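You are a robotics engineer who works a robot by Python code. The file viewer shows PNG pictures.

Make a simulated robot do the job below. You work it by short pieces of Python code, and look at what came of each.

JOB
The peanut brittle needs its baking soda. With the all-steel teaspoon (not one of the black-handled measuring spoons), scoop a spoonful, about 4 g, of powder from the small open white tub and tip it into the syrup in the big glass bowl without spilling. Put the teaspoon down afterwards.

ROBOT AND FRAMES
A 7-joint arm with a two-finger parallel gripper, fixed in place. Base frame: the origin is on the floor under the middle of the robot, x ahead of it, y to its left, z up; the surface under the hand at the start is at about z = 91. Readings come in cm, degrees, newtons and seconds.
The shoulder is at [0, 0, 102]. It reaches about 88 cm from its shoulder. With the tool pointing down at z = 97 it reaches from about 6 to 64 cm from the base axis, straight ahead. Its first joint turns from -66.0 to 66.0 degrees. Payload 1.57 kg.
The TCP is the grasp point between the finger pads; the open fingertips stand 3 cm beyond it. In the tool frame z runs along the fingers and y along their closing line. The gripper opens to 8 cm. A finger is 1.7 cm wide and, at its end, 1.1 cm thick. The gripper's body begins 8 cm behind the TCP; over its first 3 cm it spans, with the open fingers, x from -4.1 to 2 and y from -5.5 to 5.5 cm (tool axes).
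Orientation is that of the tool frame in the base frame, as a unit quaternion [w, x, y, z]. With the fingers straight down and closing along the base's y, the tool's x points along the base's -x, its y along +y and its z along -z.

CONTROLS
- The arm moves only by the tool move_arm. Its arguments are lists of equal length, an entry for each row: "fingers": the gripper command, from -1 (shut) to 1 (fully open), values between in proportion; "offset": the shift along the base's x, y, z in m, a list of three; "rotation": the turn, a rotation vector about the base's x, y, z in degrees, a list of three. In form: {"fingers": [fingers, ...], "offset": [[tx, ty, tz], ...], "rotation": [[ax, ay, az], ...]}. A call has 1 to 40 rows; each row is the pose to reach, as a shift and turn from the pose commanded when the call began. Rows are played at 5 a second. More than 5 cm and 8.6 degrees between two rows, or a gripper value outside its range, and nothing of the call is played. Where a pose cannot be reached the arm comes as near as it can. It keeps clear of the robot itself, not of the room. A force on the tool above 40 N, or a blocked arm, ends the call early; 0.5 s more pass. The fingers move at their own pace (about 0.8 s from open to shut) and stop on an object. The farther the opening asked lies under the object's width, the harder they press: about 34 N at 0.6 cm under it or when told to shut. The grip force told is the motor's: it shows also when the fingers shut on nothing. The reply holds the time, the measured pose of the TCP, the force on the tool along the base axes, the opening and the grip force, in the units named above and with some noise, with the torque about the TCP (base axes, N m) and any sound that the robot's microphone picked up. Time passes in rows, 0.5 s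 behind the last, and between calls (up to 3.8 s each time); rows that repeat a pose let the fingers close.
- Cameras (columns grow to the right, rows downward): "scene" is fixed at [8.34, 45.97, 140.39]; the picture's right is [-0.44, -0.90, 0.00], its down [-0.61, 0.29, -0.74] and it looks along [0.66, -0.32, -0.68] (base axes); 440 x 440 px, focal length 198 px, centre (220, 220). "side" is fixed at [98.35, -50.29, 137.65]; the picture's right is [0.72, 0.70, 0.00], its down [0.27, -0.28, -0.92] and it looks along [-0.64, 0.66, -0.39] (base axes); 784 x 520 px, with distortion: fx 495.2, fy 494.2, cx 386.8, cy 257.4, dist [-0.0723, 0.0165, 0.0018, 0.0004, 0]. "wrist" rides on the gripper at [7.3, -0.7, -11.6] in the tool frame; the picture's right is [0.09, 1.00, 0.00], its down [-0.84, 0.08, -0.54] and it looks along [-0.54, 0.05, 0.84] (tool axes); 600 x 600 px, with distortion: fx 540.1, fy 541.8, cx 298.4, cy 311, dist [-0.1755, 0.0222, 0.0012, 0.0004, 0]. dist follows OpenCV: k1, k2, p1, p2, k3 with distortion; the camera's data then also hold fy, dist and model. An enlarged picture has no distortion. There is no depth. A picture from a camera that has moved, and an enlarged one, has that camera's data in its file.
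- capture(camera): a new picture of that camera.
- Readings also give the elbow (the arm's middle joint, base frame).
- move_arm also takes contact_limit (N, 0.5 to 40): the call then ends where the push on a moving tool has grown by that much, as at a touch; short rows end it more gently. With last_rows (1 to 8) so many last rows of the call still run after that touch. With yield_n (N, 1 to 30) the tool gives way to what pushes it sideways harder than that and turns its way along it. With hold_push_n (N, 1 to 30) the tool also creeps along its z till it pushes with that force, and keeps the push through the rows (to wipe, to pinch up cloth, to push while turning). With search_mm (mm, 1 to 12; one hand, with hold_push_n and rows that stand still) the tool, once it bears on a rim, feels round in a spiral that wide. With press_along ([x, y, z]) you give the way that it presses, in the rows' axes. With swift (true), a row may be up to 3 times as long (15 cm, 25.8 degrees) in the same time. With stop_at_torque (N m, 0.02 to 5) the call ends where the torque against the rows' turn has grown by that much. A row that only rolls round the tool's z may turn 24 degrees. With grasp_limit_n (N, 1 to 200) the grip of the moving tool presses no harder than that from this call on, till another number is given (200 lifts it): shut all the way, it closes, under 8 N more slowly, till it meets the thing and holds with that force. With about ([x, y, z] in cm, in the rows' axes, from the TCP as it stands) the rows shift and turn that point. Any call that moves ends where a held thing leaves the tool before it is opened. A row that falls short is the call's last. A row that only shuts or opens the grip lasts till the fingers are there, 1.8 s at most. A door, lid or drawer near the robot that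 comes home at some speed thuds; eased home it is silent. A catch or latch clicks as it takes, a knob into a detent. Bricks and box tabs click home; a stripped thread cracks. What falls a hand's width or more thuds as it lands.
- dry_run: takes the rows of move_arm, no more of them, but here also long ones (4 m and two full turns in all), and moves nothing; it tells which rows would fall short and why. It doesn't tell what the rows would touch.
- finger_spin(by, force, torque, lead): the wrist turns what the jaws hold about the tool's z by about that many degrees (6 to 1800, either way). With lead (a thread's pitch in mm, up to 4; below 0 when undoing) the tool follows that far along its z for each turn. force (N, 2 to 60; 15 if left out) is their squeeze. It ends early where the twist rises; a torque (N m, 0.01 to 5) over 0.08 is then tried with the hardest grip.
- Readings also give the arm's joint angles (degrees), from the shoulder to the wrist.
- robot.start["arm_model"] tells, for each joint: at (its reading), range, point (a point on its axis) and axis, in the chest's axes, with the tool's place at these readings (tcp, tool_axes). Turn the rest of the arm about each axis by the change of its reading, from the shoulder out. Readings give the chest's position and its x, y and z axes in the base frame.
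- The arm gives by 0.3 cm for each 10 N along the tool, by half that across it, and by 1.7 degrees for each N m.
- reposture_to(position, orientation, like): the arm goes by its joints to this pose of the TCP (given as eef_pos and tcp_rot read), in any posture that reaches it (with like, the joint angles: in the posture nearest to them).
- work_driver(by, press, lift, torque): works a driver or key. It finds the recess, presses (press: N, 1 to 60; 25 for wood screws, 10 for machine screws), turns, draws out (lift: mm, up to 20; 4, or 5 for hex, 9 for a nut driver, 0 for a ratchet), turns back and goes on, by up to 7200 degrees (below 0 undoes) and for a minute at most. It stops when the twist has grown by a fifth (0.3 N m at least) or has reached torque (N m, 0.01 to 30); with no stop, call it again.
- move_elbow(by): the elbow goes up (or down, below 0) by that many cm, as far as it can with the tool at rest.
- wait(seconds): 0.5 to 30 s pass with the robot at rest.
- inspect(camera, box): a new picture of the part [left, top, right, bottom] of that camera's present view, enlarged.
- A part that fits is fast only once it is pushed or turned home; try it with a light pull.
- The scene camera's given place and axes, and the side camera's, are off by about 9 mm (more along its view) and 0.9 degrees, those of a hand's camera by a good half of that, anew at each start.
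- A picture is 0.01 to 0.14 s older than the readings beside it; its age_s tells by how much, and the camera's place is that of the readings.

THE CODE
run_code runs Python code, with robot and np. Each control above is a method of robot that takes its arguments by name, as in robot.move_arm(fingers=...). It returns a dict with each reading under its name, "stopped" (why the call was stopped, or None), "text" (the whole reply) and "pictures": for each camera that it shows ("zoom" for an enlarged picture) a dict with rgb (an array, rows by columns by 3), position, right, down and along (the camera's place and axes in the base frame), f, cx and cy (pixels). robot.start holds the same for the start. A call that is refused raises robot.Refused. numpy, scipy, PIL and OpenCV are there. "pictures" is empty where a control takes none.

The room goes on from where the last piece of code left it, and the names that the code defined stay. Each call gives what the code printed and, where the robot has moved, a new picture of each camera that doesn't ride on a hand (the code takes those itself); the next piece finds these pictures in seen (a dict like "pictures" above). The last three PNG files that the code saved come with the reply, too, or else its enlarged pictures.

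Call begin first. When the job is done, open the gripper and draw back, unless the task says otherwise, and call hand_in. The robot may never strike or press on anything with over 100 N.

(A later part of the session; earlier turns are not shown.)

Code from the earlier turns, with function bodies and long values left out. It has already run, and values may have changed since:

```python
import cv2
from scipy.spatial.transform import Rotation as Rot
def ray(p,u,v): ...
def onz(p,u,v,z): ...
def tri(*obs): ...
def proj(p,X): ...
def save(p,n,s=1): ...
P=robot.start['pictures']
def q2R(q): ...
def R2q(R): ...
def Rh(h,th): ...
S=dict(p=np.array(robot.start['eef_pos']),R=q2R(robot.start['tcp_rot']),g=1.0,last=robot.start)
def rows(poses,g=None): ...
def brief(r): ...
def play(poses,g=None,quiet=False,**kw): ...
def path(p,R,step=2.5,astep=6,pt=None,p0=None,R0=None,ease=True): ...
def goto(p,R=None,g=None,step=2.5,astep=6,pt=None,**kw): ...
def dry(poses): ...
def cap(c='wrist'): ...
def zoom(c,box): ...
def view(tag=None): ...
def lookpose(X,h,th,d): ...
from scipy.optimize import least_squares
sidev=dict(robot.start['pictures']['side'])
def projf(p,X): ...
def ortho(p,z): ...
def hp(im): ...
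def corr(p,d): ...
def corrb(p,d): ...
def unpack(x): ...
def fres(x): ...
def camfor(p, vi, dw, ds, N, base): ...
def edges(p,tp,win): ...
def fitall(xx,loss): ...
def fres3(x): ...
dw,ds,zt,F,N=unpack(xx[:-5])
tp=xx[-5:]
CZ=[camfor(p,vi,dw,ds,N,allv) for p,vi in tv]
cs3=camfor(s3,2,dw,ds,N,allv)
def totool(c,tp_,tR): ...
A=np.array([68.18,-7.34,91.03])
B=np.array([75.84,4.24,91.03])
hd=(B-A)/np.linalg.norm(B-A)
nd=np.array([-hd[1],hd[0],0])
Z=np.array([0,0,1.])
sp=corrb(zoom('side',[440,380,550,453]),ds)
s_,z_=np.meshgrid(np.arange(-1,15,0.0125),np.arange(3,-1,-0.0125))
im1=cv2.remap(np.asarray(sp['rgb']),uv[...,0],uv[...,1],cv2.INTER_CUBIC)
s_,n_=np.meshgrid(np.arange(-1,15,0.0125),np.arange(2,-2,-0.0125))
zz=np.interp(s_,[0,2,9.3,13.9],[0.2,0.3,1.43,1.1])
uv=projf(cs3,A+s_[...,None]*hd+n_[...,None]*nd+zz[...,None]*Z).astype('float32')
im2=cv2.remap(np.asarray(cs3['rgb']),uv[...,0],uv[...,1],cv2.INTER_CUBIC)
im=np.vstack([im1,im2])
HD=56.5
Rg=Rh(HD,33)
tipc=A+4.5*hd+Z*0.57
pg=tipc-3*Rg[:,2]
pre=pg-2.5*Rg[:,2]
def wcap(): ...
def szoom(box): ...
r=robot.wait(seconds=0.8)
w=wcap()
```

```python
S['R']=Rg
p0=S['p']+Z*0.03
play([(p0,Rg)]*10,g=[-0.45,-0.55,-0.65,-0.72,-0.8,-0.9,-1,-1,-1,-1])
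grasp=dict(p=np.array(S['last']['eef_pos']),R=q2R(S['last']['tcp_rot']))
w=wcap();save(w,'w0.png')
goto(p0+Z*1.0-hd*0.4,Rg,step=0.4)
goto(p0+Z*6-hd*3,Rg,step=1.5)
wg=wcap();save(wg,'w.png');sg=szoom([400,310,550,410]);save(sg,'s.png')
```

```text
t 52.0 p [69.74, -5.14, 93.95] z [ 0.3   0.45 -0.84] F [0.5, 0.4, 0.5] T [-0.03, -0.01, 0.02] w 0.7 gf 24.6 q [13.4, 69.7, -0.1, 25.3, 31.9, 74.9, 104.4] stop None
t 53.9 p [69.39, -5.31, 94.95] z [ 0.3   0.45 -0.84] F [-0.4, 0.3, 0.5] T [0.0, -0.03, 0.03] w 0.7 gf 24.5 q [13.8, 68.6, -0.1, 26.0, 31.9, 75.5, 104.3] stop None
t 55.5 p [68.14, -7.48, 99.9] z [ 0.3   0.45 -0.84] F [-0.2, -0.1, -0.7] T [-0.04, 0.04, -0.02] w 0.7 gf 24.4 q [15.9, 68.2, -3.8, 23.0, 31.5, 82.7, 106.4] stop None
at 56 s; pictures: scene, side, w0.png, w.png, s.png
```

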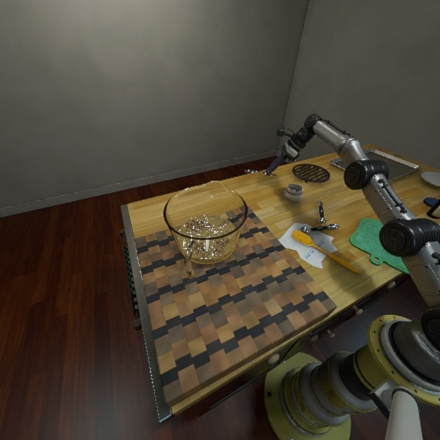

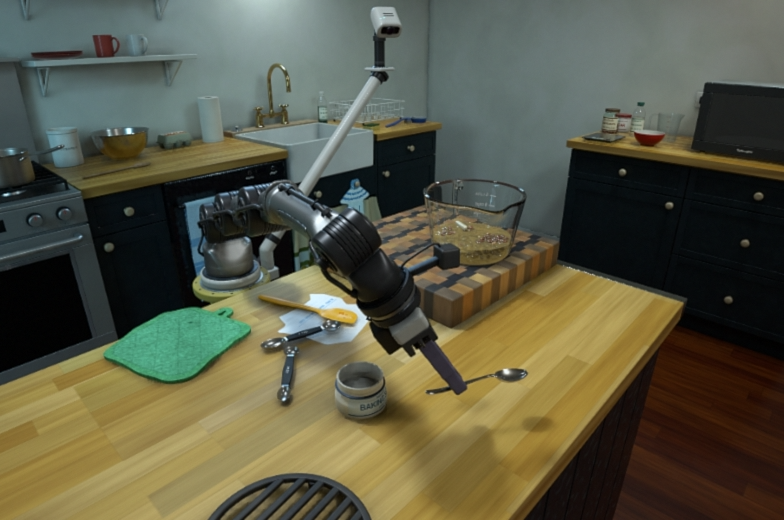

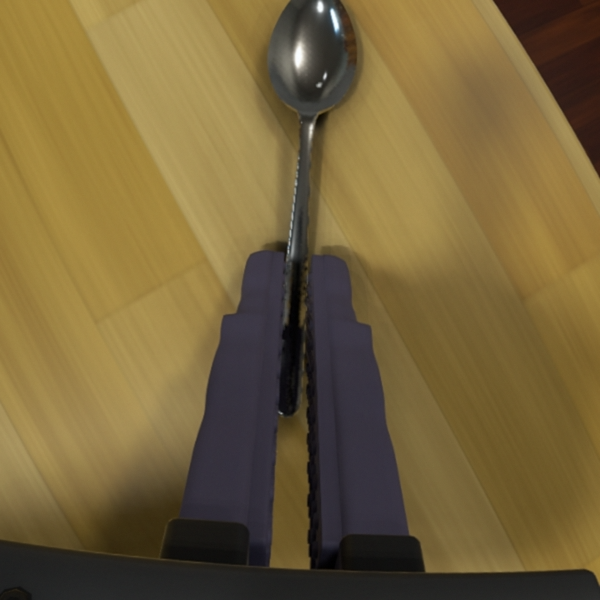

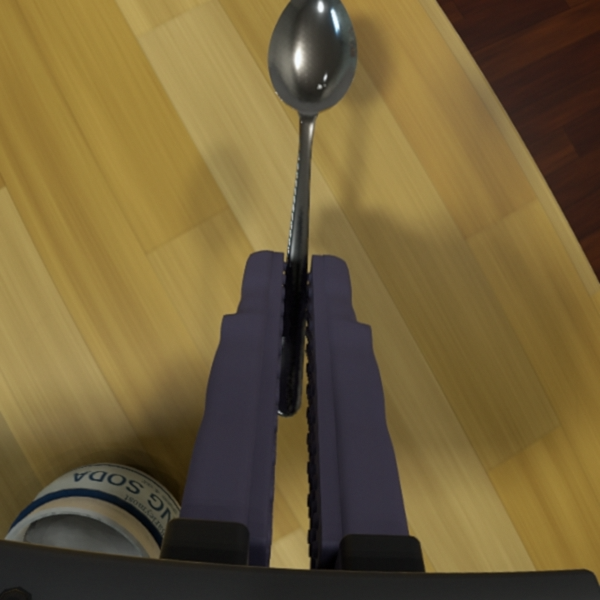

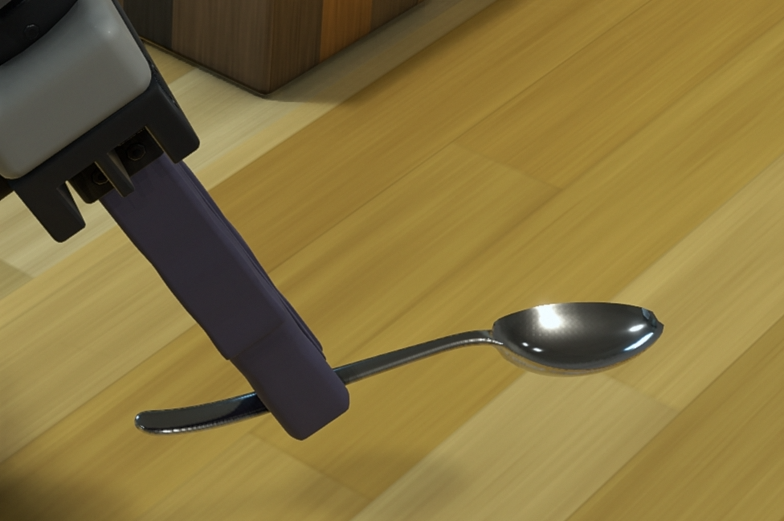

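```python
camS=corrb(sidev,ds)['position']
X=np.array([68,-10,110.]);y=(camS-X)/np.linalg.norm(camS-X)
R0=Rh(np.degrees(np.arctan2(y[1],y[0]))+90,33)
ax=np.cross(R0[:,1],y);Rv=Rot.from_rotvec(ax/np.linalg.norm(ax)*np.arcsin(np.linalg.norm(ax))).as_matrix()@R0
pv=X-Rv@np.array([5.5,0,6])
dry([(S['p']+[-4,-3,5],Rg),(pv,Rv)])
goto(S['p']+[-4,-3,5],Rg);goto(pv,Rv)
w=wcap()
c=projf(corrb(sidev,ds),(w['tp']+w['tR']@np.array([2,0,4]))[None])[0]
sp=szoom([c[0]-90,c[1]-60,c[0]+90,c[1]+60]);save(sp,'s.png')
# rectify in the tool's x-z plane, in spoon coordinates (s along table direction at grasp, u up)
Rs=Rg.T@np.stack([hd,nd,Z],1)   # columns: spoon axes in tool frame
Os=grasp['R'].T@(A-grasp['p']);Rs=grasp['R'].T@np.stack([hd,nd,Z],1);print(Os,Rs)
s_,z_=np.meshgrid(np.arange(-1,15,0.0125),np.arange(3,-1,-0.0125))
T=Os+s_[...,None]*Rs[:,0]+z_[...,None]*Rs[:,2]
uv=projf(sp,w['tp']+T@w['tR'].T).astype('float32');im=cv2.remap(np.asarray(sp['rgb']),uv[...,0],uv[...,1],cv2.INTER_CUBIC)
for i in range(17): cv2.line(im,(i*80,0),(i*80,640),(255,255,255),1);cv2.putText(im,str(i-1),(i*80+2,12),0,0.4,(255,0,0))
for j in range(8): cv2.line(im,(0,j*80),(1280,j*80),(255,255,255),1)
save(im,'p.png')
```

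```text
every row is in reach
t 57.3 p [63.95, -10.54, 104.95] z [ 0.3   0.45 -0.84] F [0.3, -0.4, -0.9] T [0.0, -0.01, -0.01] w 0.7 gf 24.4 q [19.7, 54.6, 0.4, 35.7, 32.3, 81.9, 101.3] stop None
t 59.5 p [61.05, -13.89, 111.6] z [ 0.68  0.   -0.73] F [-0.4, 0.5, -0.2] T [-0.01, 0.02, -0.01] w 0.7 gf 24.9 q [17.0, 20.6, 14.3, 70.8, 20.9, 34.4, 103.9] stop None
[-3.85 -0.09  0.98] [[ 0.84  0.    0.54]
 [-0.   -1.    0.  ]
 [ 0.54 -0.   -0.84]]
at 60 s; pictures: scene, side, s.png, p.png
```

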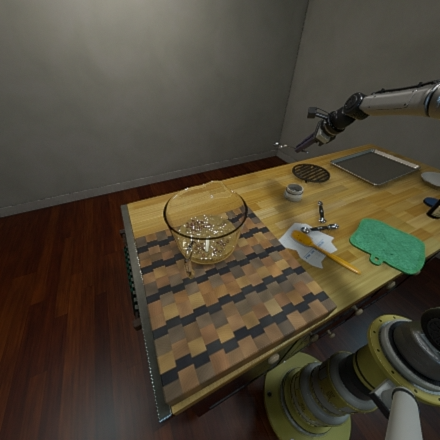

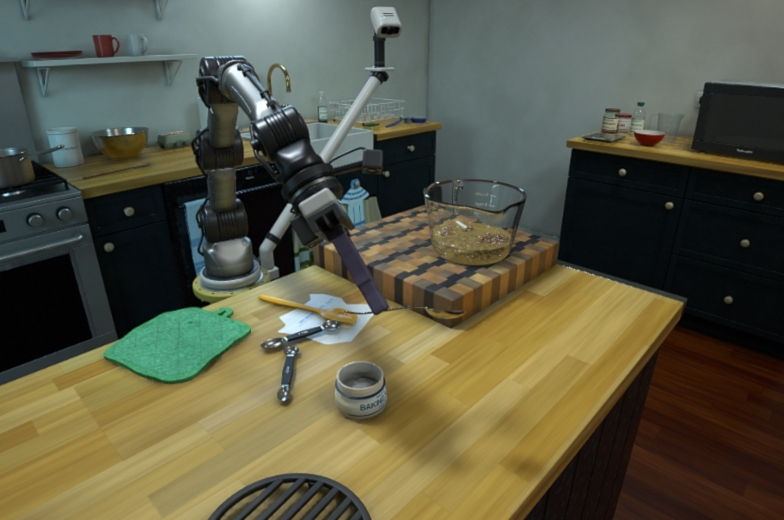

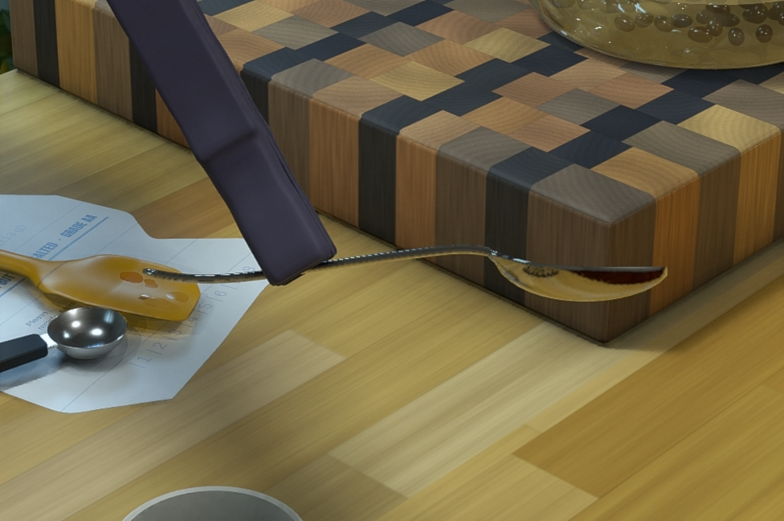

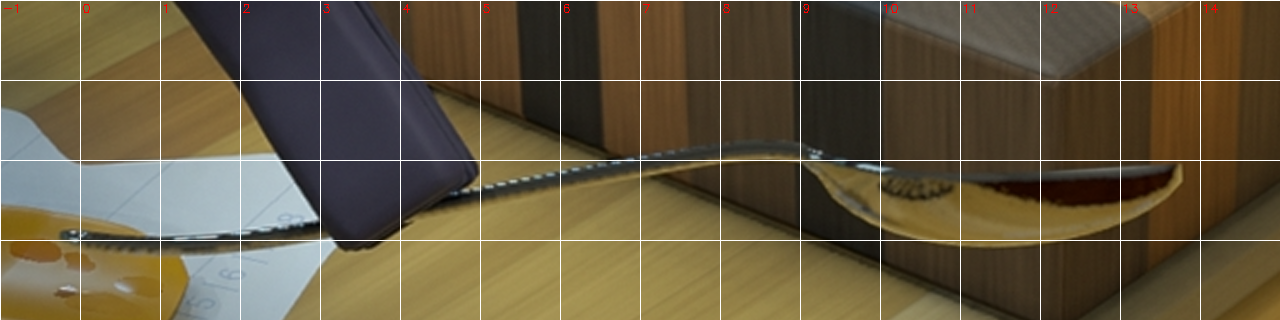

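```python
TC=np.array([tp[0],tp[1],0]);RIM=tp[2]
# plane sweep for the powder level
g1=np.arange(-3,3,0.03);ax_,ay_=np.meshgrid(g1,g1)
def powder_ortho(c,z):
    X=np.stack([TC[0]+ax_,TC[1]+ay_,0*ax_+z],-1);uv=projf(c,X).astype('float32')
    im=cv2.remap(np.asarray(c['rgb']).astype('float32').mean(2),uv[...,0],uv[...,1],cv2.INTER_LINEAR)
    t=(RIM-z)/(c['position'][2]-z);Xr=X+(c['position']-X)*t
    m=np.hypot(Xr[...,0]-TC[0],Xr[...,1]-TC[1])<2.7
    m&=np.hypot(ax_,ay_)<2.5
    mf=m.astype('float32');l=np.log(im+3)
    bl=lambda s:cv2.GaussianBlur(l*mf,(0,0),s)/(cv2.GaussianBlur(mf,(0,0),s)+1e-6)
    return bl(1.5)-bl(6),cv2.erode(m.astype('uint8'),np.ones((15,15),'uint8'))>0
for z in np.arange(92.4,94.3,0.15):
    o=[powder_ortho(CZ[i],z) for i in(0,1,2,4,5)];out=[]
    for i,j in[(0,1),(0,2),(0,3),(0,4),(1,4),(2,3)]:
        m=o[i][1]&o[j][1];out.append(np.corrcoef(o[i][0][m],o[j][0][m])[0,1])
    print(round(z,2),np.array(out))
# spoon model (s,n,u)
ss_=np.array([9.3,9.5,9.7,10,10.5,11.3,12,12.5,13,13.5,13.95])
ww=np.array([.3,.55,.8,1.07,1.3,1.41,1.35,1.2,1.0,.68,.28]);bb=np.array([1.0,.62,.45,.28,.12,0,.04,.14,.3,.55,.85]);rr_=np.interp(ss_,[9.3,11.5,13.95],[1.2,.95,1.05])
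SP=[]
for s in np.arange(9.3,13.96,0.155):
    w_,b_,r_=[np.interp(s,ss_,a) for a in(ww,bb,rr_)]
    for a in np.linspace(-1,1,9): SP.append([s,a*w_,r_-(r_-b_)*(1-a*a)**0.75])
for s in np.arange(5,9.3,0.1):
    for n in(-.25,.25): SP.append([s,n,np.interp(s,[5.2,6.2,7.2,8.4,9.2],[.55,.77,.95,1.12,1.07])])
SP=np.array(SP);Os[1]=0.0
SPT=Os+SP@Rs.T
TIP=Os+Rs@np.array([13.95,0,1.0]);BC=Os+Rs@np.array([11.5,0,0.95])
def spose(h,x,z,phi,n=0,pt=None,C=None):
    R=Rh(h,33-phi);H=np.array([np.cos(np.radians(h)),np.sin(np.radians(h)),0]);Nn=np.array([-H[1],H[0],0])
    return (TC if C is None else C)+x*H+n*Nn+z*Z-R@(TIP if pt is None else pt),R
def clear(pose):
    W=pose[0]+SPT@pose[1].T;r=np.hypot(W[:,0]-TC[0],W[:,1]-TC[1]);z=W[:,2]
    rin=np.interp(z,[91.3,92,93.5,94.3],[2.9,3.25,3.25,2.95])
    dr=np.maximum(rin-r,r-3.25);dz=z-RIM
    d=np.where(dz>0,np.hypot(np.maximum(dr,0),dz),np.where(r>3.25,dz,rin-r))
    return d.min(),z.min()
for x,z in[(-1,92),(-.5,92),(0,92),(1,92),(2,92),(2.5,92),(2.8,92.1),(2.9,92.5),(2.9,93),(2.7,93.5),(2.6,94),(2.6,94.5),(2.6,95),(2.6,95.5),(2.6,96),(2.6,96.5)]:
    ok=[p for p in range(-10,95) if clear(spose(90,x,z,p))[0]>0.22]
    print(x,z,ok[:1],ok[-1:])
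for h in(56,70,85,100):
    print(h);dry([spose(h,0,100,40),spose(h,-.8,98,75),spose(h,-.8,92,75),spose(h,2.7,92,42),spose(h,2.6,97,0)])
```

```text
92.4 [-0.07 -0.08  0.25  0.3  -0.05  0.14]
92.55 [ 0.09  0.1   0.3   0.4  -0.09  0.26]
92.7 [ 0.28  0.31  0.36  0.5  -0.04  0.43]
92.85 [0.48 0.53 0.43 0.6  0.17 0.64]
93.0 [0.65 0.71 0.49 0.66 0.46 0.83]
93.15 [0.73 0.79 0.55 0.68 0.61 0.9 ]
93.3 [0.66 0.72 0.55 0.64 0.49 0.75]
93.45 [0.5  0.53 0.51 0.55 0.3  0.52]
93.6 [0.35 0.31 0.44 0.44 0.19 0.3 ]
93.75 [0.24 0.11 0.35 0.33 0.14 0.12]
93.9 [ 0.18 -0.04  0.25  0.23  0.12 -0.02]
94.05 [ 0.13 -0.13  0.15  0.15  0.14 -0.09]
94.2 [ 0.09 -0.18  0.08  0.11  0.15 -0.12]
-1 92 [76] [94]
-0.5 92 [67] [94]
0 92 [58] [94]
1 92 [47] [94]
2 92 [42] [94]
2.5 92 [39] [87]
2.8 92.1 [37] [79]
2.9 92.5 [34] [74]
2.9 93 [30] [71]
2.7 93.5 [26] [79]
2.6 94 [22] [84]
2.6 94.5 [17] [84]
2.6 95 [12] [85]
2.6 95.5 [7] [90]
2.6 96 [4] [94]
2.6 96.5 [0] [94]
56
would fall short: row 2, 3 (row 2: joint 6 at its end (1 is at the shoulder); short by 1.9 cm and 12.0 degrees; another posture of the arm reaches the last pose)
70
every row is in reach
85
every row is in reach
100
would fall short: row 5 (row 5: the arm is stretched; short by 1.9 cm and 18.0 degrees; no clear posture reaches the last pose from here; it does with the tool turned by [4.0, -25.0, -16.0] degrees about the base axes)
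at 60 s; pictures: scene, side
```

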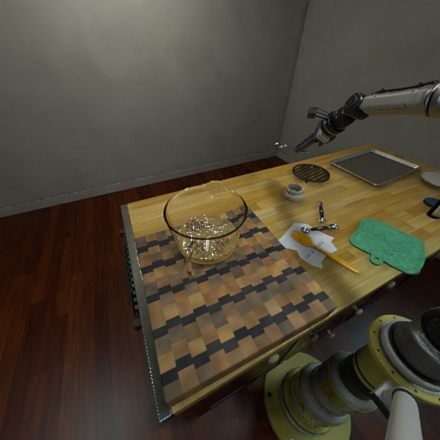

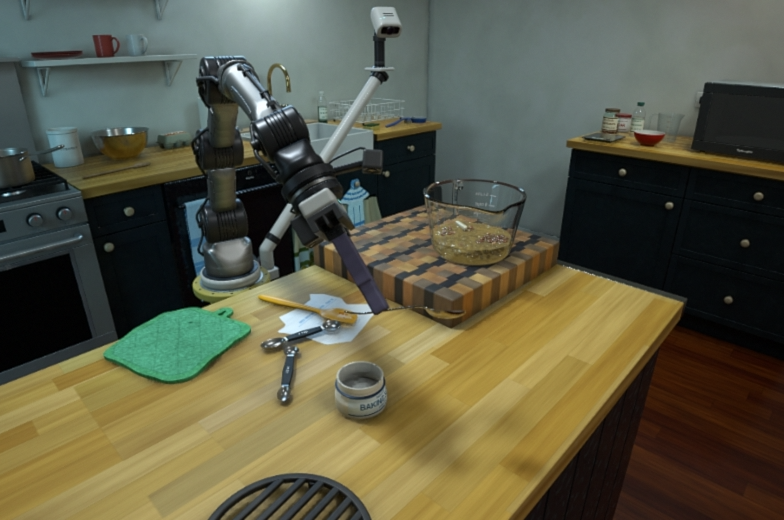

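```python
sb=szoom([400,160,560,290])
pts=[(165,130),(578,148),(300,80),(400,82),(500,103),(250,178),(330,194),(200,97),(560,175),(185,152)]
sc=P['scene'];ps=[(164,210),(247,210),(203,239),(175,229),(233,232),(178,191),(232,192)]
def fb(x):
    return [np.hypot(*(onz(c,*q,x[2])[:2]-x[:2]))-x[3] for c,qs in((sb,pts),(sc,ps)) for q in qs]
bs=least_squares(fb,[42.7,33,110,10]);print(bs.x,bs.fun)
BW=np.array([bs.x[0],bs.x[1],0])
for h in(90,105,120):
    print(h);dry([spose(80,0,100,0),spose(80,0,116,0),spose(h,0,116,0,pt=BC,C=BW),spose(h,0,110,30,pt=BC,C=BW),spose(h,0,108,60,pt=BC,C=BW),spose(h,0,108,90,pt=BC,C=BW)])
HS=80
goto(*spose(HS,1,101,30),pt=TIP)
goto(*spose(HS,0,97,68),pt=TIP,astep=5)
def overlay(c,w,pts=None):
    im=np.asarray(c['rgb']).copy();a=np.linspace(0,6.28,40)
    rimp=np.vstack([Os+np.stack([ss_,sg_*ww,rr_],1)@Rs.T for sg_ in(1,-1)])
    for u,v in projf(c,w['tp']+rimp@w['tR'].T): cv2.circle(im,(int(u),int(v)),2,(0,255,0),-1)
    for u,v in projf(c,np.stack([TC[0]+2.95*np.cos(a),TC[1]+2.95*np.sin(a),0*a+RIM],1)): cv2.circle(im,(int(u),int(v)),1,(255,0,0),-1)
    return im
def wzoom(box):
    b=cap();z=zoom('wrist',box);return camfor(z,0,dw,ds,np.zeros((1,6)),[b])
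def look(ov=True,box=[305,325,425,425]):
    w=wcap();wz=wzoom([190,0,430,240]);sz=szoom(box)
    save(overlay(wz,w) if ov else wz,'w.png');save(overlay(sz,w) if ov else sz,'s.png')
    t=w['tp']+w['tR']@TIP-TC;H=np.array([np.cos(np.radians(HS)),np.sin(np.radians(HS)),0])
    print('tip x,n,z',np.array([t@H,t@np.array([-H[1],H[0],0]),t[2]]),'clear',clear((w['tp'],w['tR'])))
    return w,wz,sz
_=look()
```

```text
[ 43.58  32.8  110.16  10.34] [ 0.02  0.07  0.6   0.48 -0.48  0.1   0.6   0.34  0.57 -0.1  -0.37 -0.33
 -0.07 -0.69  0.04  0.18 -0.96]
90
would fall short: row 2, 3, 5, 6 (row 2: the arm is stretched; short by 13.6 cm and 0.0 degrees; no clear posture reaches the last pose from here)
105
would fall short: row 2, 3, 5, 6 (row 2: the arm is stretched; short by 13.6 cm and 0.0 degrees; no clear posture reaches the last pose from here; it does with the tool turned by [4.0, -16.0, 25.0] degrees about the base axes)
120
would fall short: row 2, 3, 6 (row 2: the arm is stretched; short by 13.6 cm and 0.0 degrees; no clear posture reaches the last pose from here; it does with the tool turned by [4.0, -7.0, 13.0] degrees about the base axes)
t 63.2 p [55.26, -19.6, 108.33] z [ 0.01  0.05 -1.  ] F [-0.5, 0.4, -0.3] T [0.0, 0.01, 0.01] w 0.7 gf 24.6 q [20.6, 52.3, -3.2, 32.6, 3.2, 98.8, 79.9] stop None
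t 66.0 p [56.2, -14.51, 108.04] z [-0.1  -0.57 -0.82] F [-0.7, 0.3, -0.4] T [0.01, -0.03, -0.01] w 0.7 gf 25.0 q [1.9, 46.5, 2.8, 43.2, -34.6, 92.5, 98.1] stop None
tip x,n,z [-0.13  0.03 96.89] clear (np.float64(2.341081332205331), np.float64(96.82980072426223))
at 67 s; pictures: scene, side, w.png, s.png
```

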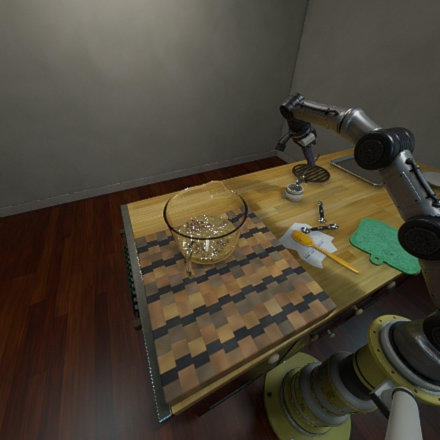

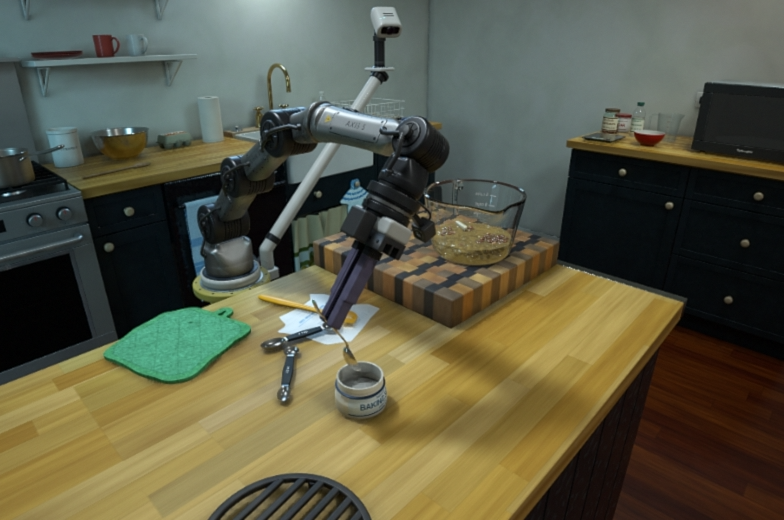

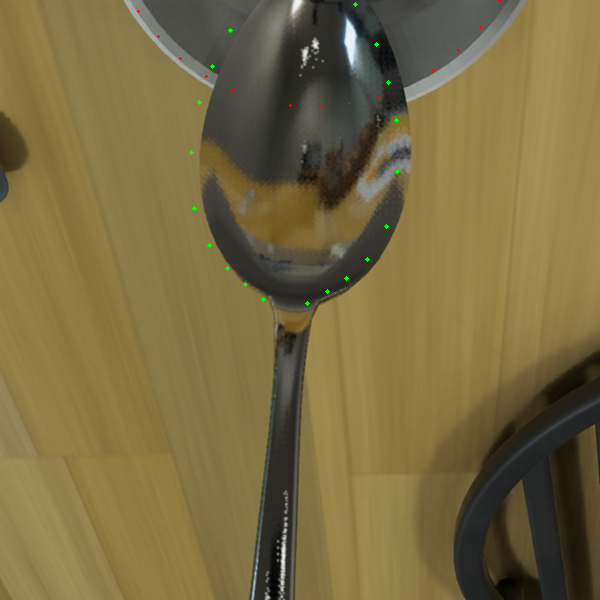

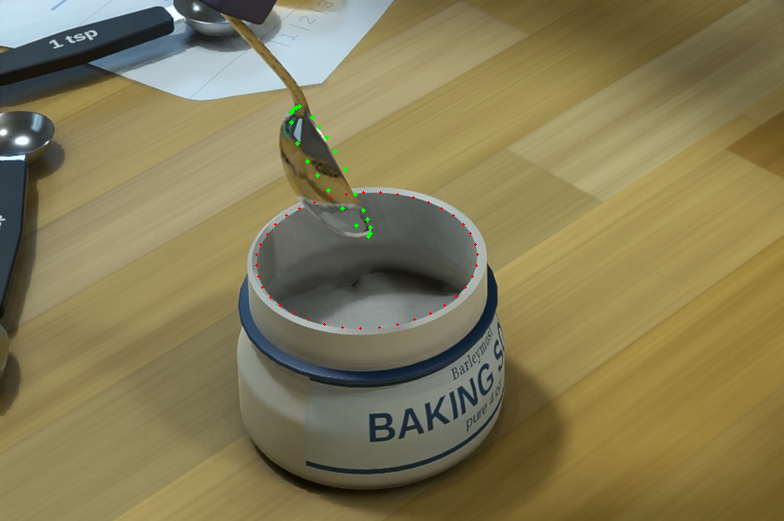

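```python
Os[1]=0.12
SPT=Os+SP@Rs.T;TIP=Os+Rs@np.array([13.95,0,1.0]);BC=Os+Rs@np.array([11.5,0,0.95])
def bpose(X,h,phi=0,roll=0):
    R=Rh(h,33-phi);sax=R@Rs[:,0]
    R=Rot.from_rotvec(sax*np.radians(roll)).as_matrix()@R
    return np.array(X,float)-R@BC,R
def chain(keys,step=8,astep=25):
    out=[];p,R=S['p'],S['R']
    for k in keys:
        out+=path(k[0],k[1],step,astep,BC,p,R,ease=False);p,R=k
    return out
bx,by=BW[:2]
for h,sgn,ph in[(50,1,40),(70,1,40),(90,1,40),(50,-1,40),(70,-1,40),(90,-1,40),(90,-1,60)]:
    keys=[spose(80,2.5,98,0),bpose([55,-2,105],65),bpose([50,12,114],55),bpose([bx,by,114],h),bpose([bx,by,110],h,ph*.6,sgn*20),bpose([bx,by,109],h,ph,sgn*100)]
    c=chain(keys);print(h,sgn,ph,len(c));dry(c)
```

```text
50 1 40 17
would fall short: row 15, 16, 17 (row 15: joint 7 at its end (1 is at the shoulder); short by 0.3 cm and 14.0 degrees; another posture of the arm reaches the last pose)
70 1 40 17
would fall short: row 16, 17 (row 16: joint 6, 7 at its end (1 is at the shoulder); short by 0.5 cm and 20.0 degrees; another posture of the arm reaches the last pose)
90 1 40 17
would fall short: row 14, 15, 16, 17 (row 14: joint 6 at its end (1 is at the shoulder); short by 0.5 cm and 17.0 degrees; no clear posture reaches the last pose from here; it does with the tool turned by [8.0, -1.0, -29.0] degrees about the base axes)
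50 -1 40 17
every row is in reach
70 -1 40 17
every row is in reach
90 -1 40 17
every row is in reach
90 -1 60 17
every row is in reach
at 67 s; pictures: scene, side
```

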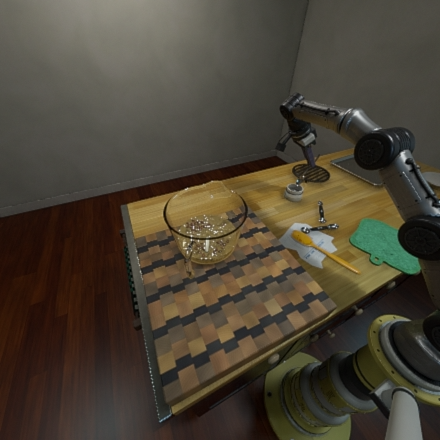

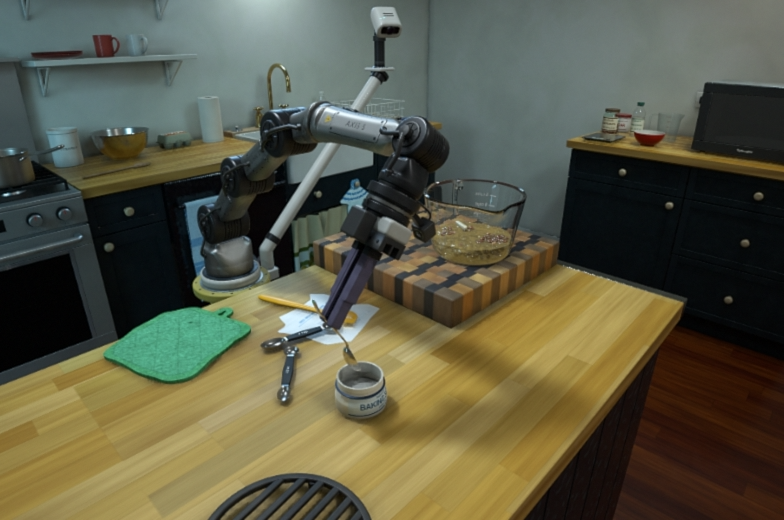

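```python
def spath(keys,step=0.25,astep=2.0,n=0):
    out=[]
    for a,b in zip(keys[:-1],keys[1:]):
        a=np.array(a,float);b=np.array(b,float)
        k=max(1,int(np.ceil(max(np.hypot(*(b-a)[:2])/step,abs(b[2]-a[2])/astep))))
        out+=[spose(HS,*(a+(b-a)*i/k),n=n) for i in range(1,k+1)]
    return out
c=spath([(0,97,68),(-.3,95,69),(-.3,93.6,69)],0.5);print(min(clear(p)[0] for p in c))
play(c);_=look()
c=spath([(-.3,93.6,69),(-.3,92.8,68),(-.15,92.05,65)],0.2);print(min(clear(p)[0] for p in c))
play(c,contact_limit=3);r=robot.wait(seconds=1);brief(r)
_=look(False)
```

```text
0.6813421554354026
t 68.4 p [56.13, -14.47, 104.81] z [-0.1  -0.58 -0.81] F [0.2, 0.2, 0.2] T [0.01, 0.01, -0.04] w 0.7 gf 24.4 q [1.7, 44.8, 6.3, 48.0, -35.7, 87.3, 102.3] stop None
tip x,n,z [-0.3  -0.04 93.62] clear (np.float64(0.6843807118499277), np.float64(93.57107008790459))
0.4848394197672947
t 71.0 p [55.99, -15.26, 103.02] z [-0.09 -0.52 -0.85] F [-0.5, 0.3, 0.6] T [0.06, 0.03, 0.04] w 0.7 gf 24.8 q [3.6, 43.7, 7.7, 50.0, -32.0, 83.4, 101.7] stop None
t 72.0 p [56.0, -15.23, 103.02] z [-0.09 -0.52 -0.85] F [0.1, 0.1, -0.6] T [0.01, -0.01, 0.01] w 0.7 gf 24.7 q [3.6, 43.7, 7.7, 50.0, -32.0, 83.4, 101.7] stop None
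tip x,n,z [-0.31 -0.06 92.01] clear (np.float64(0.331832671587065), np.float64(91.94382579297375))
at 73 s; pictures: scene, side, w.png, s.png
```

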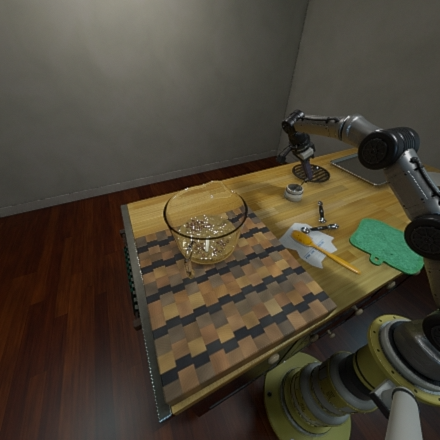

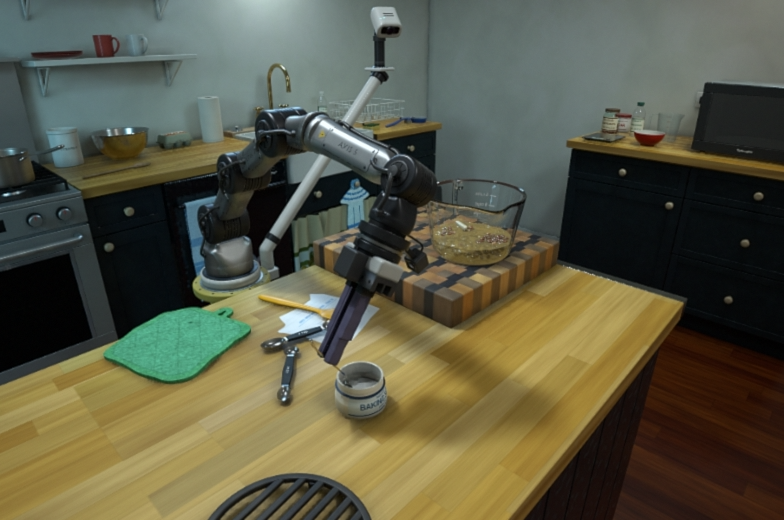

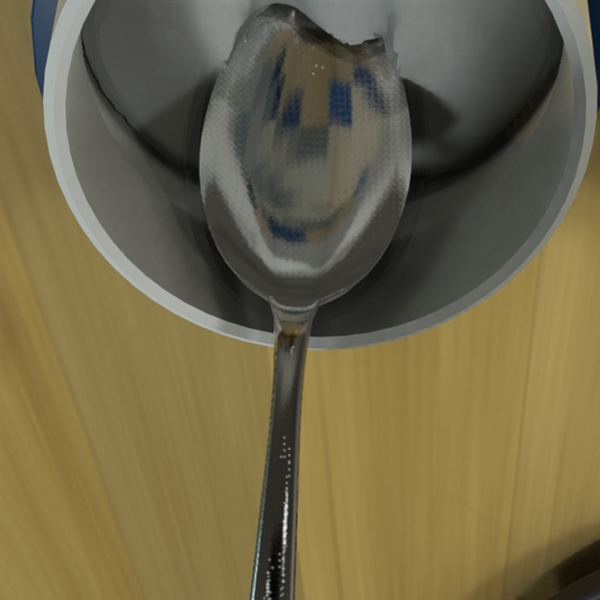

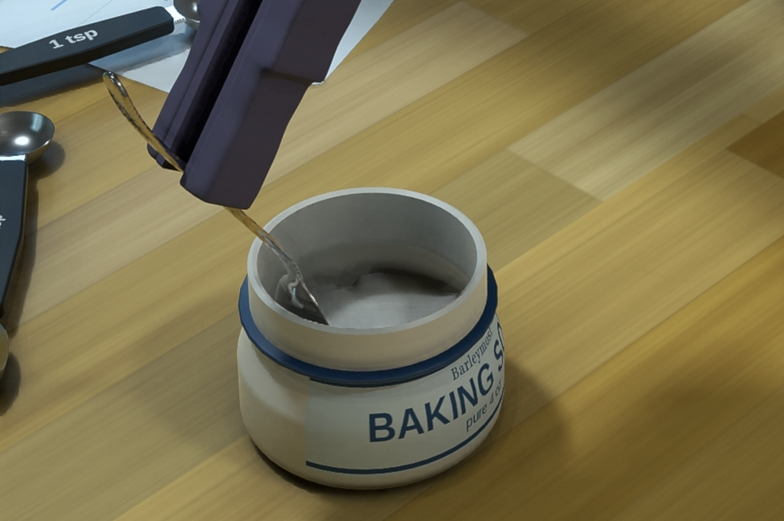

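```python
c=spath([(-.15,92.05,65),(0.4,91.9,57),(1.1,91.85,51)],0.2,1.5);print(min(clear(p)[0] for p in c))
play(c,contact_limit=3);w,wz,sz=look(False);save(wz,'w1.png')
if not S['last']['stopped']:
    c=spath([(1.1,91.85,51),(2,91.9,45),(2.55,92.05,41)],0.2,1.5);print(min(clear(p)[0] for p in c))
    play(c,contact_limit=3);_=look(False)
```

```text
0.4987883639227979
t 79.2 p [55.8, -16.4, 101.56] z [-0.05 -0.31 -0.95] F [0.0, -0.1, 0.2] T [-0.01, 0.04, -0.01] w 0.7 gf 25.0 q [9.5, 43.3, 7.2, 49.7, -18.3, 80.5, 93.6] stop None
tip x,n,z [ 1.19  0.13 91.83] clear (np.float64(0.6344779642971042), np.float64(91.7370424524814))
0.5389555691269261
t 82.7 p [55.78, -16.54, 100.89] z [-0.02 -0.14 -0.99] F [0.1, 0.0, 0.3] T [-0.03, -0.04, -0.01] w 0.7 gf 24.9 q [13.5, 42.9, 7.4, 50.1, -8.2, 78.9, 88.1] stop None
tip x,n,z [ 2.56 -0.05 92.04] clear (np.float64(0.5555627078175388), np.float64(91.92274334674593))
at 84 s; pictures: scene, side, w1.png, w.png, s.png
```

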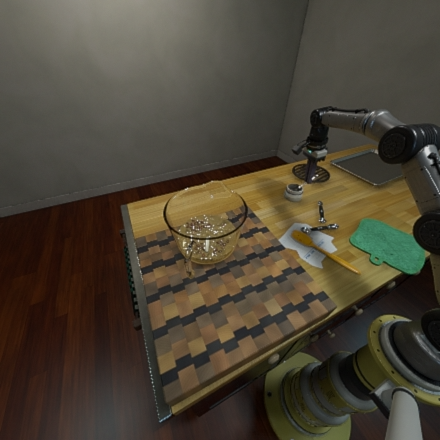

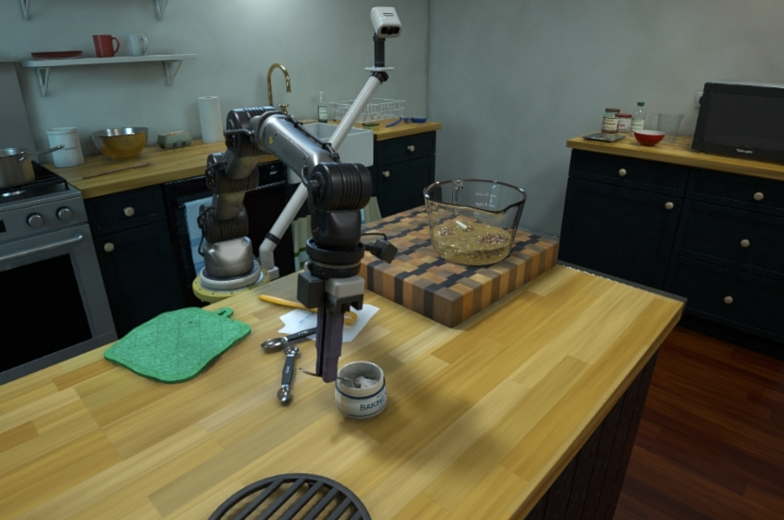

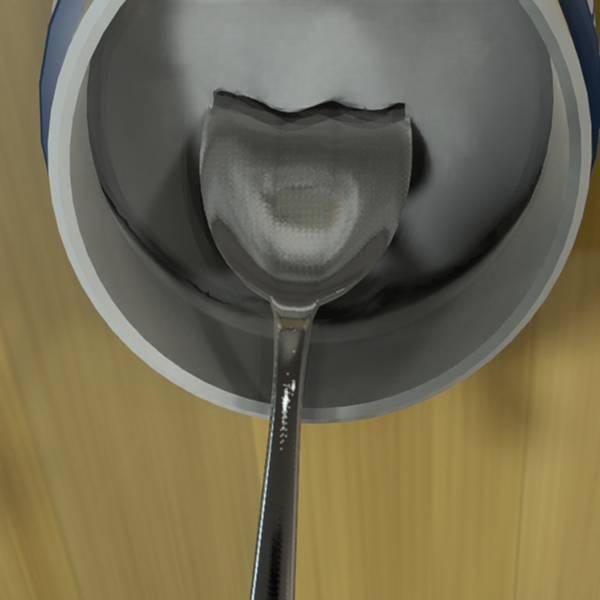

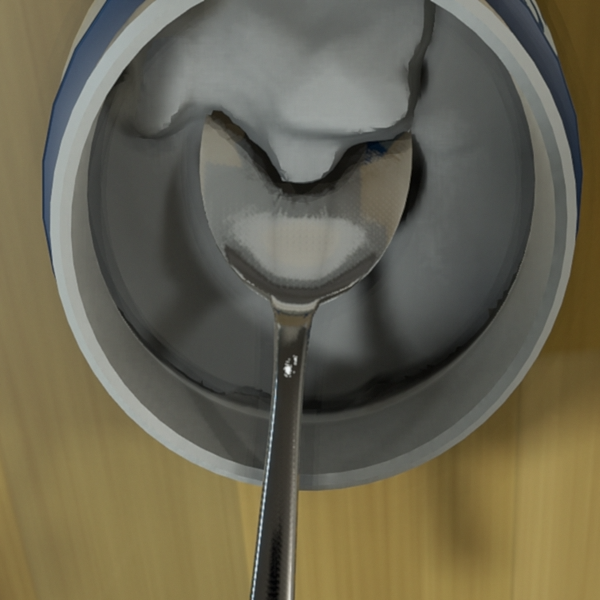

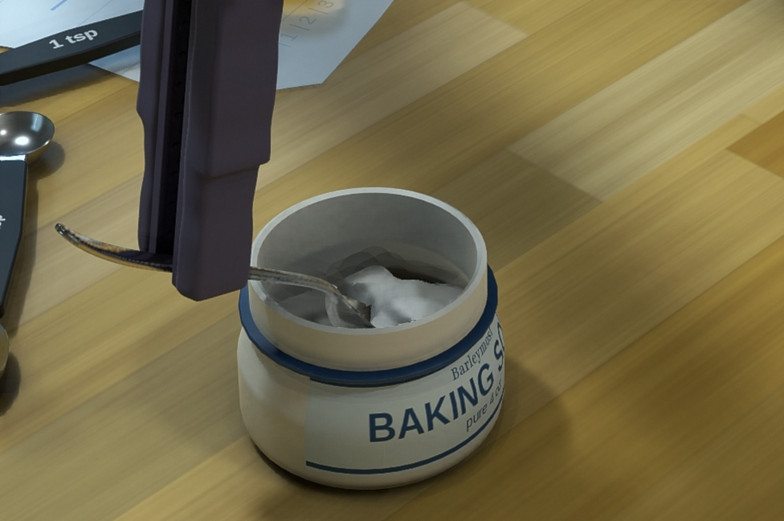

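```python
k1=[(2.55,92.05,41),(2.8,92.15,37.5),(2.85,92.55,34),(2.8,93.05,30.5),(2.7,93.55,26.5),(2.6,94.05,22.5)]
c=spath(k1,0.2,1.5);print(np.array([clear(p)[0] for p in c]))
play(c,contact_limit=3);w,wz,sz=look(False);save(wz,'w1.png')
if not S['last']['stopped']:
    c=spath([k1[-1],(2.55,94.55,18),(2.55,95.05,13),(2.55,95.55,8.5),(2.5,96.05,4.5),(2.45,96.6,0.5)],0.2,1.5);print(np.array([clear(p)[0] for p in c]))
    play(c,contact_limit=3);_=look(False)
```

```text
[0.47 0.4  0.33 0.32 0.31 0.3  0.31 0.32 0.34 0.33 0.33 0.33 0.34 0.35
 0.36]
t 90.8 p [55.41, -18.82, 100.06] z [ 0.03  0.18 -0.98] F [0.3, 0.6, 0.1] T [0.01, 0.03, 0.0] w 0.7 gf 24.5 q [22.8, 47.2, 5.7, 45.9, 10.4, 83.6, 75.9] stop None
tip x,n,z [ 2.7  -0.04 93.99] clear (np.float64(0.30731013717097033), np.float64(93.71002402525495))
[0.35 0.35 0.37 0.37 0.37 0.37 0.37 0.37 0.38 0.38 0.39 0.41 0.44 0.48
 0.54 0.66]
t 94.9 p [55.17, -20.67, 98.52] z [ 0.1   0.53 -0.84] F [0.1, 0.6, 0.1] T [-0.03, -0.03, 0.01] w 0.7 gf 24.9 q [31.4, 56.5, 3.8, 38.9, 30.1, 93.3, 67.1] stop None
tip x,n,z [ 2.42 -0.15 96.49] clear (np.float64(0.6122938875200057), np.float64(95.51435624609636))
at 95 s; pictures: scene, side, w1.png, w.png, s.png
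```

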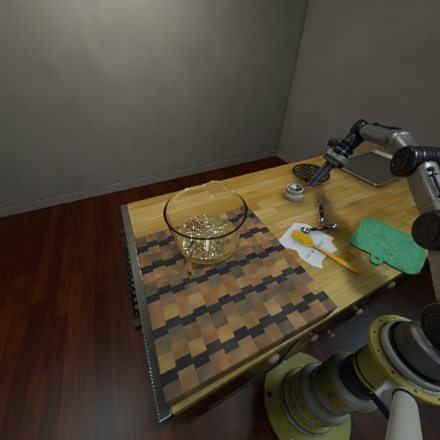

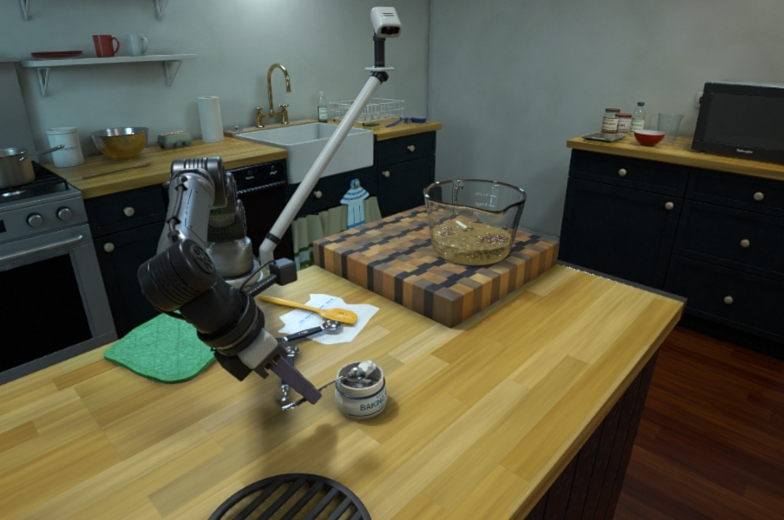

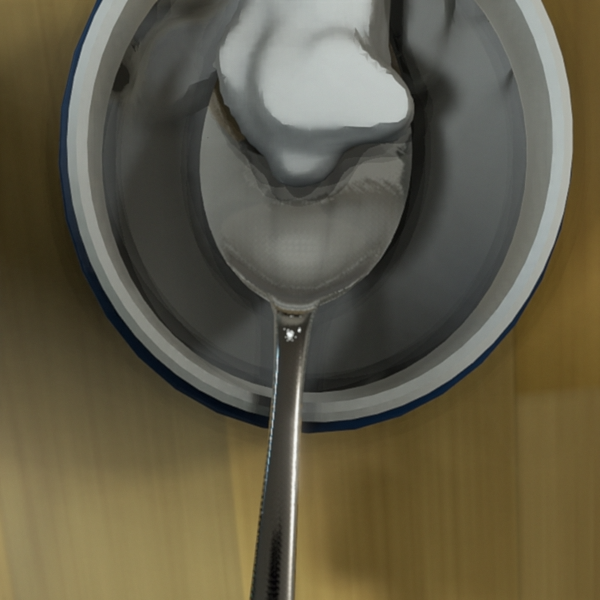

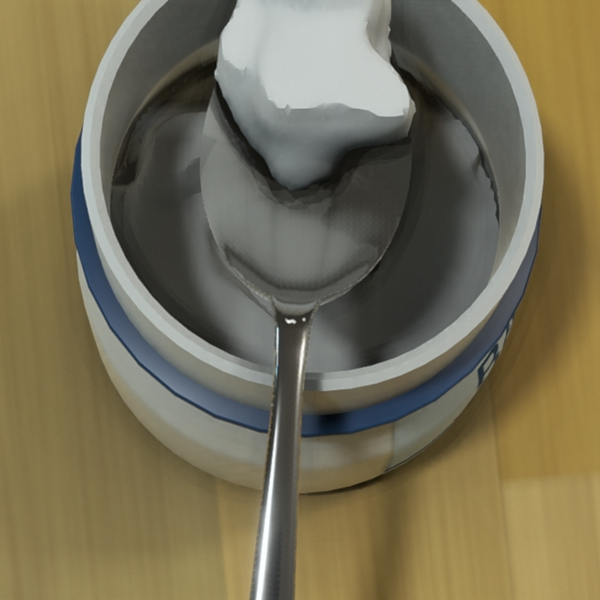

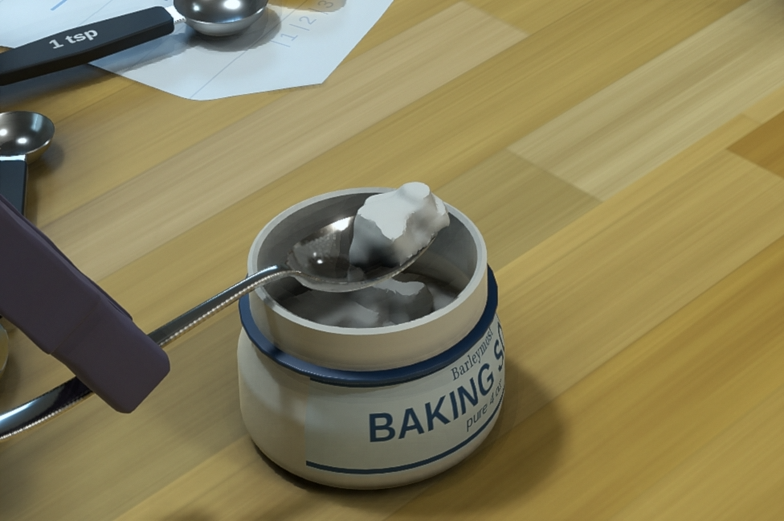

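```python
goto(*spose(HS,2.3,97.6,0),pt=TIP,step=0.4)
goto(*spose(HS,1.2,99.5,-3),pt=TIP,step=0.5,astep=2)
CL=Os+Rs@np.array([12.8,0,1.3])
def shot(cam='side',half=(32,22)):
    r=robot.wait(seconds=0.5);tp_=np.array(r['eef_pos']);tR=q2R(r['tcp_rot'])
    base=corrb(sidev,ds) if cam=='side' else P['scene']
    c=projf(base,(tp_+tR@BC)[None])[0]
    z=zoom(cam,[c[0]-half[0],c[1]-half[1],c[0]+half[0],c[1]+half[1]])
    if cam=='side': z=corrb(z,ds)
    z=dict(z);z['tp']=tp_;z['tR']=tR;return z
def crop(z,hw=170,hh=130,s=2):
    c=projf(z,(z['tp']+z['tR']@BC)[None])[0];im=np.asarray(z['rgb']);u,v=int(c[0]),int(c[1])-20
    return cv2.resize(im[max(0,v-hh):v+hh,max(0,u-hw):u+hw],(2*hw*s,2*hh*s),interpolation=cv2.INTER_CUBIC),(u-hw,v-hh)
SH=[]
for h in(80,48,15):
    k=spose(h,1.2,99.5,-3)
    t=robot.dry_run(**rows([k]))['text']
    if 'every' not in t: print(h,t);continue
    goto(*k,pt=TIP,step=1.0,astep=3);SH.append(shot())
wz=wzoom([220,0,400,180]);save(wz,'w.png')
save(np.hstack([crop(z)[0] for z in SH]),'m.png')
```

```text
t 96.7 p [54.95, -20.71, 99.47] z [ 0.1   0.53 -0.84] F [-0.2, 0.0, -0.2] T [-0.05, 0.03, -0.01] w 0.7 gf 25.0 q [31.7, 56.7, 3.0, 37.8, 30.5, 94.9, 67.5] stop None
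t 98.3 p [54.7, -21.9, 100.79] z [ 0.1   0.58 -0.81] F [-0.6, 0.1, -0.3] T [-0.02, 0.02, 0.03] w 0.7 gf 25.0 q [33.4, 61.7, -0.4, 31.5, 33.3, 101.3, 69.2] stop None
t 98.6 p [54.7, -21.91, 100.79] z [ 0.1   0.58 -0.81] F [1.1, -0.6, -0.1] T [0.01, -0.06, 0.03] w 0.7 gf 25.2 q [33.4, 61.7, -0.4, 31.5, 33.3, 101.3, 69.2] stop None
t 102.5 p [49.69, -19.43, 100.77] z [ 0.4   0.43 -0.81] F [-0.4, 0.7, 0.4] T [-0.05, 0.01, 0.04] w 0.7 gf 24.8 q [35.3, 26.4, 17.9, 73.8, 40.7, 63.5, 77.4] stop None
t 106.7 p [46.8, -14.58, 100.75] z [ 0.57  0.15 -0.81] F [-0.4, 0.2, -0.5] T [-0.03, 0.01, 0.0] w 0.7 gf 25.0 q [27.5, 6.8, 24.5, 97.5, 47.9, 32.3, 100.1] stop None
at 107 s; pictures: scene, side, w.png
```

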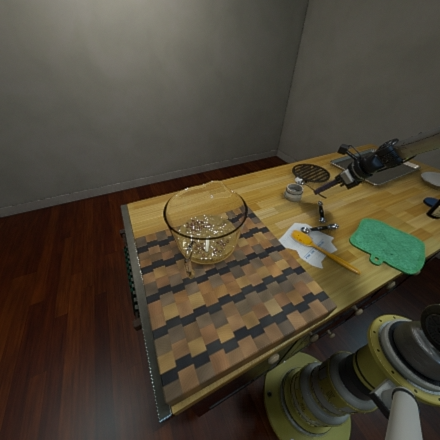

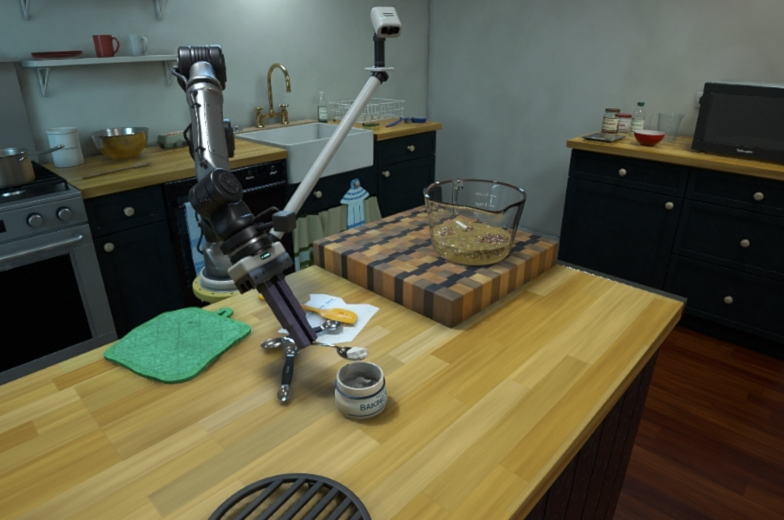

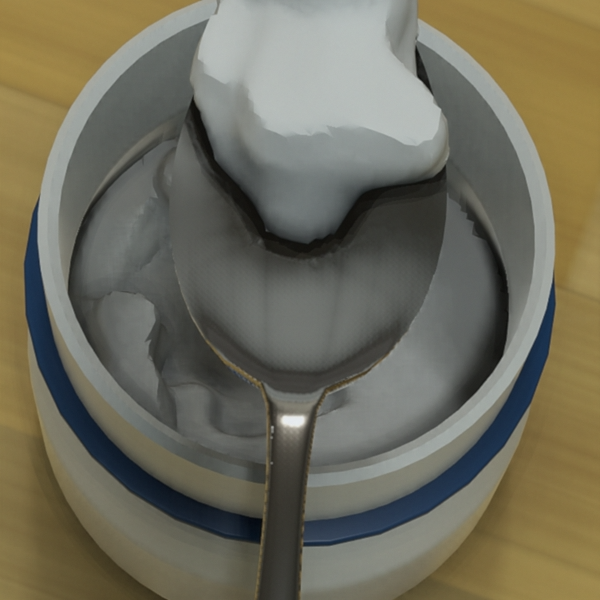

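View /workdir/runs/start0/m.png

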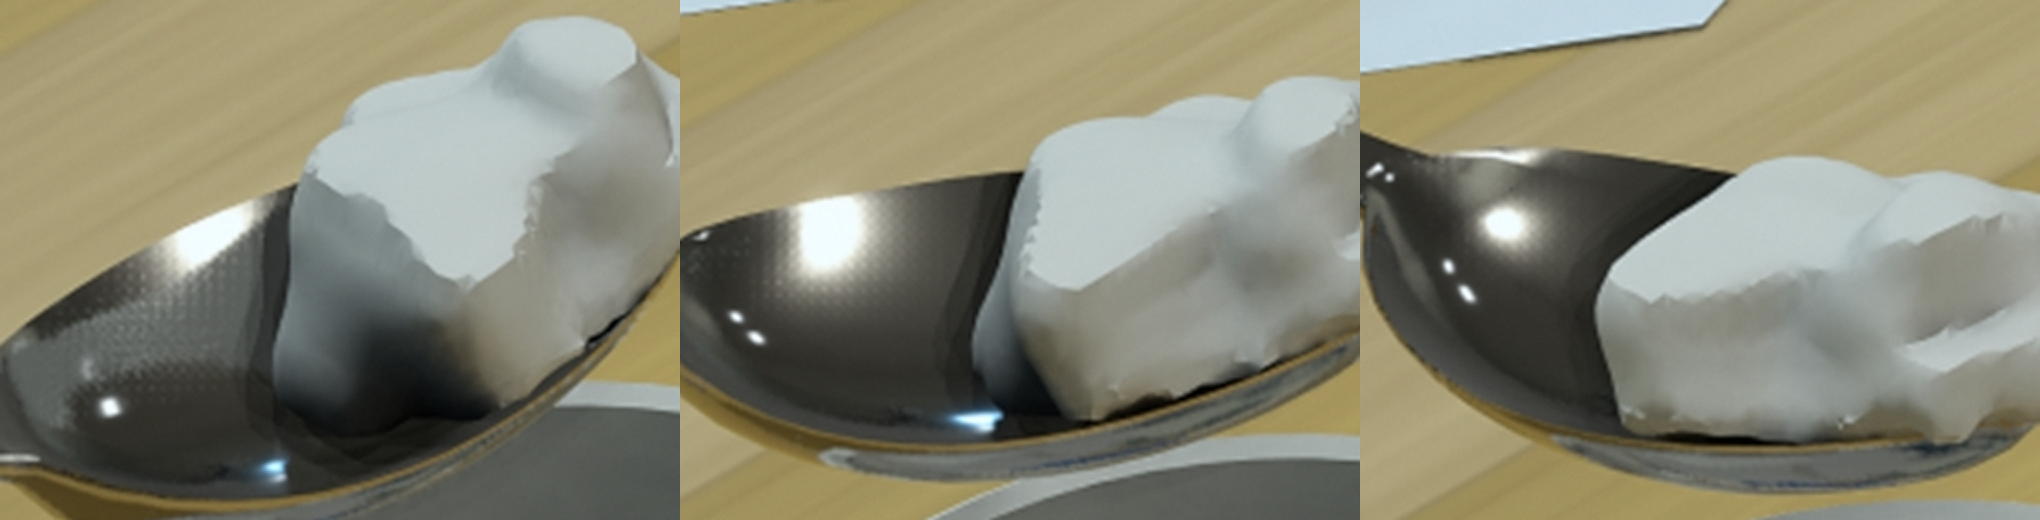

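```python
for i,z in enumerate(SH): save(z,f'h{i}.png');print(z['f'],np.linalg.norm(z['position']-z['tp']))
```

```text
5778.5 63.41550850048454
5789.7 68.0260543973577
5801.1 72.3686251073543
at 107 s; pictures: h0.png, h1.png, h2.png
```

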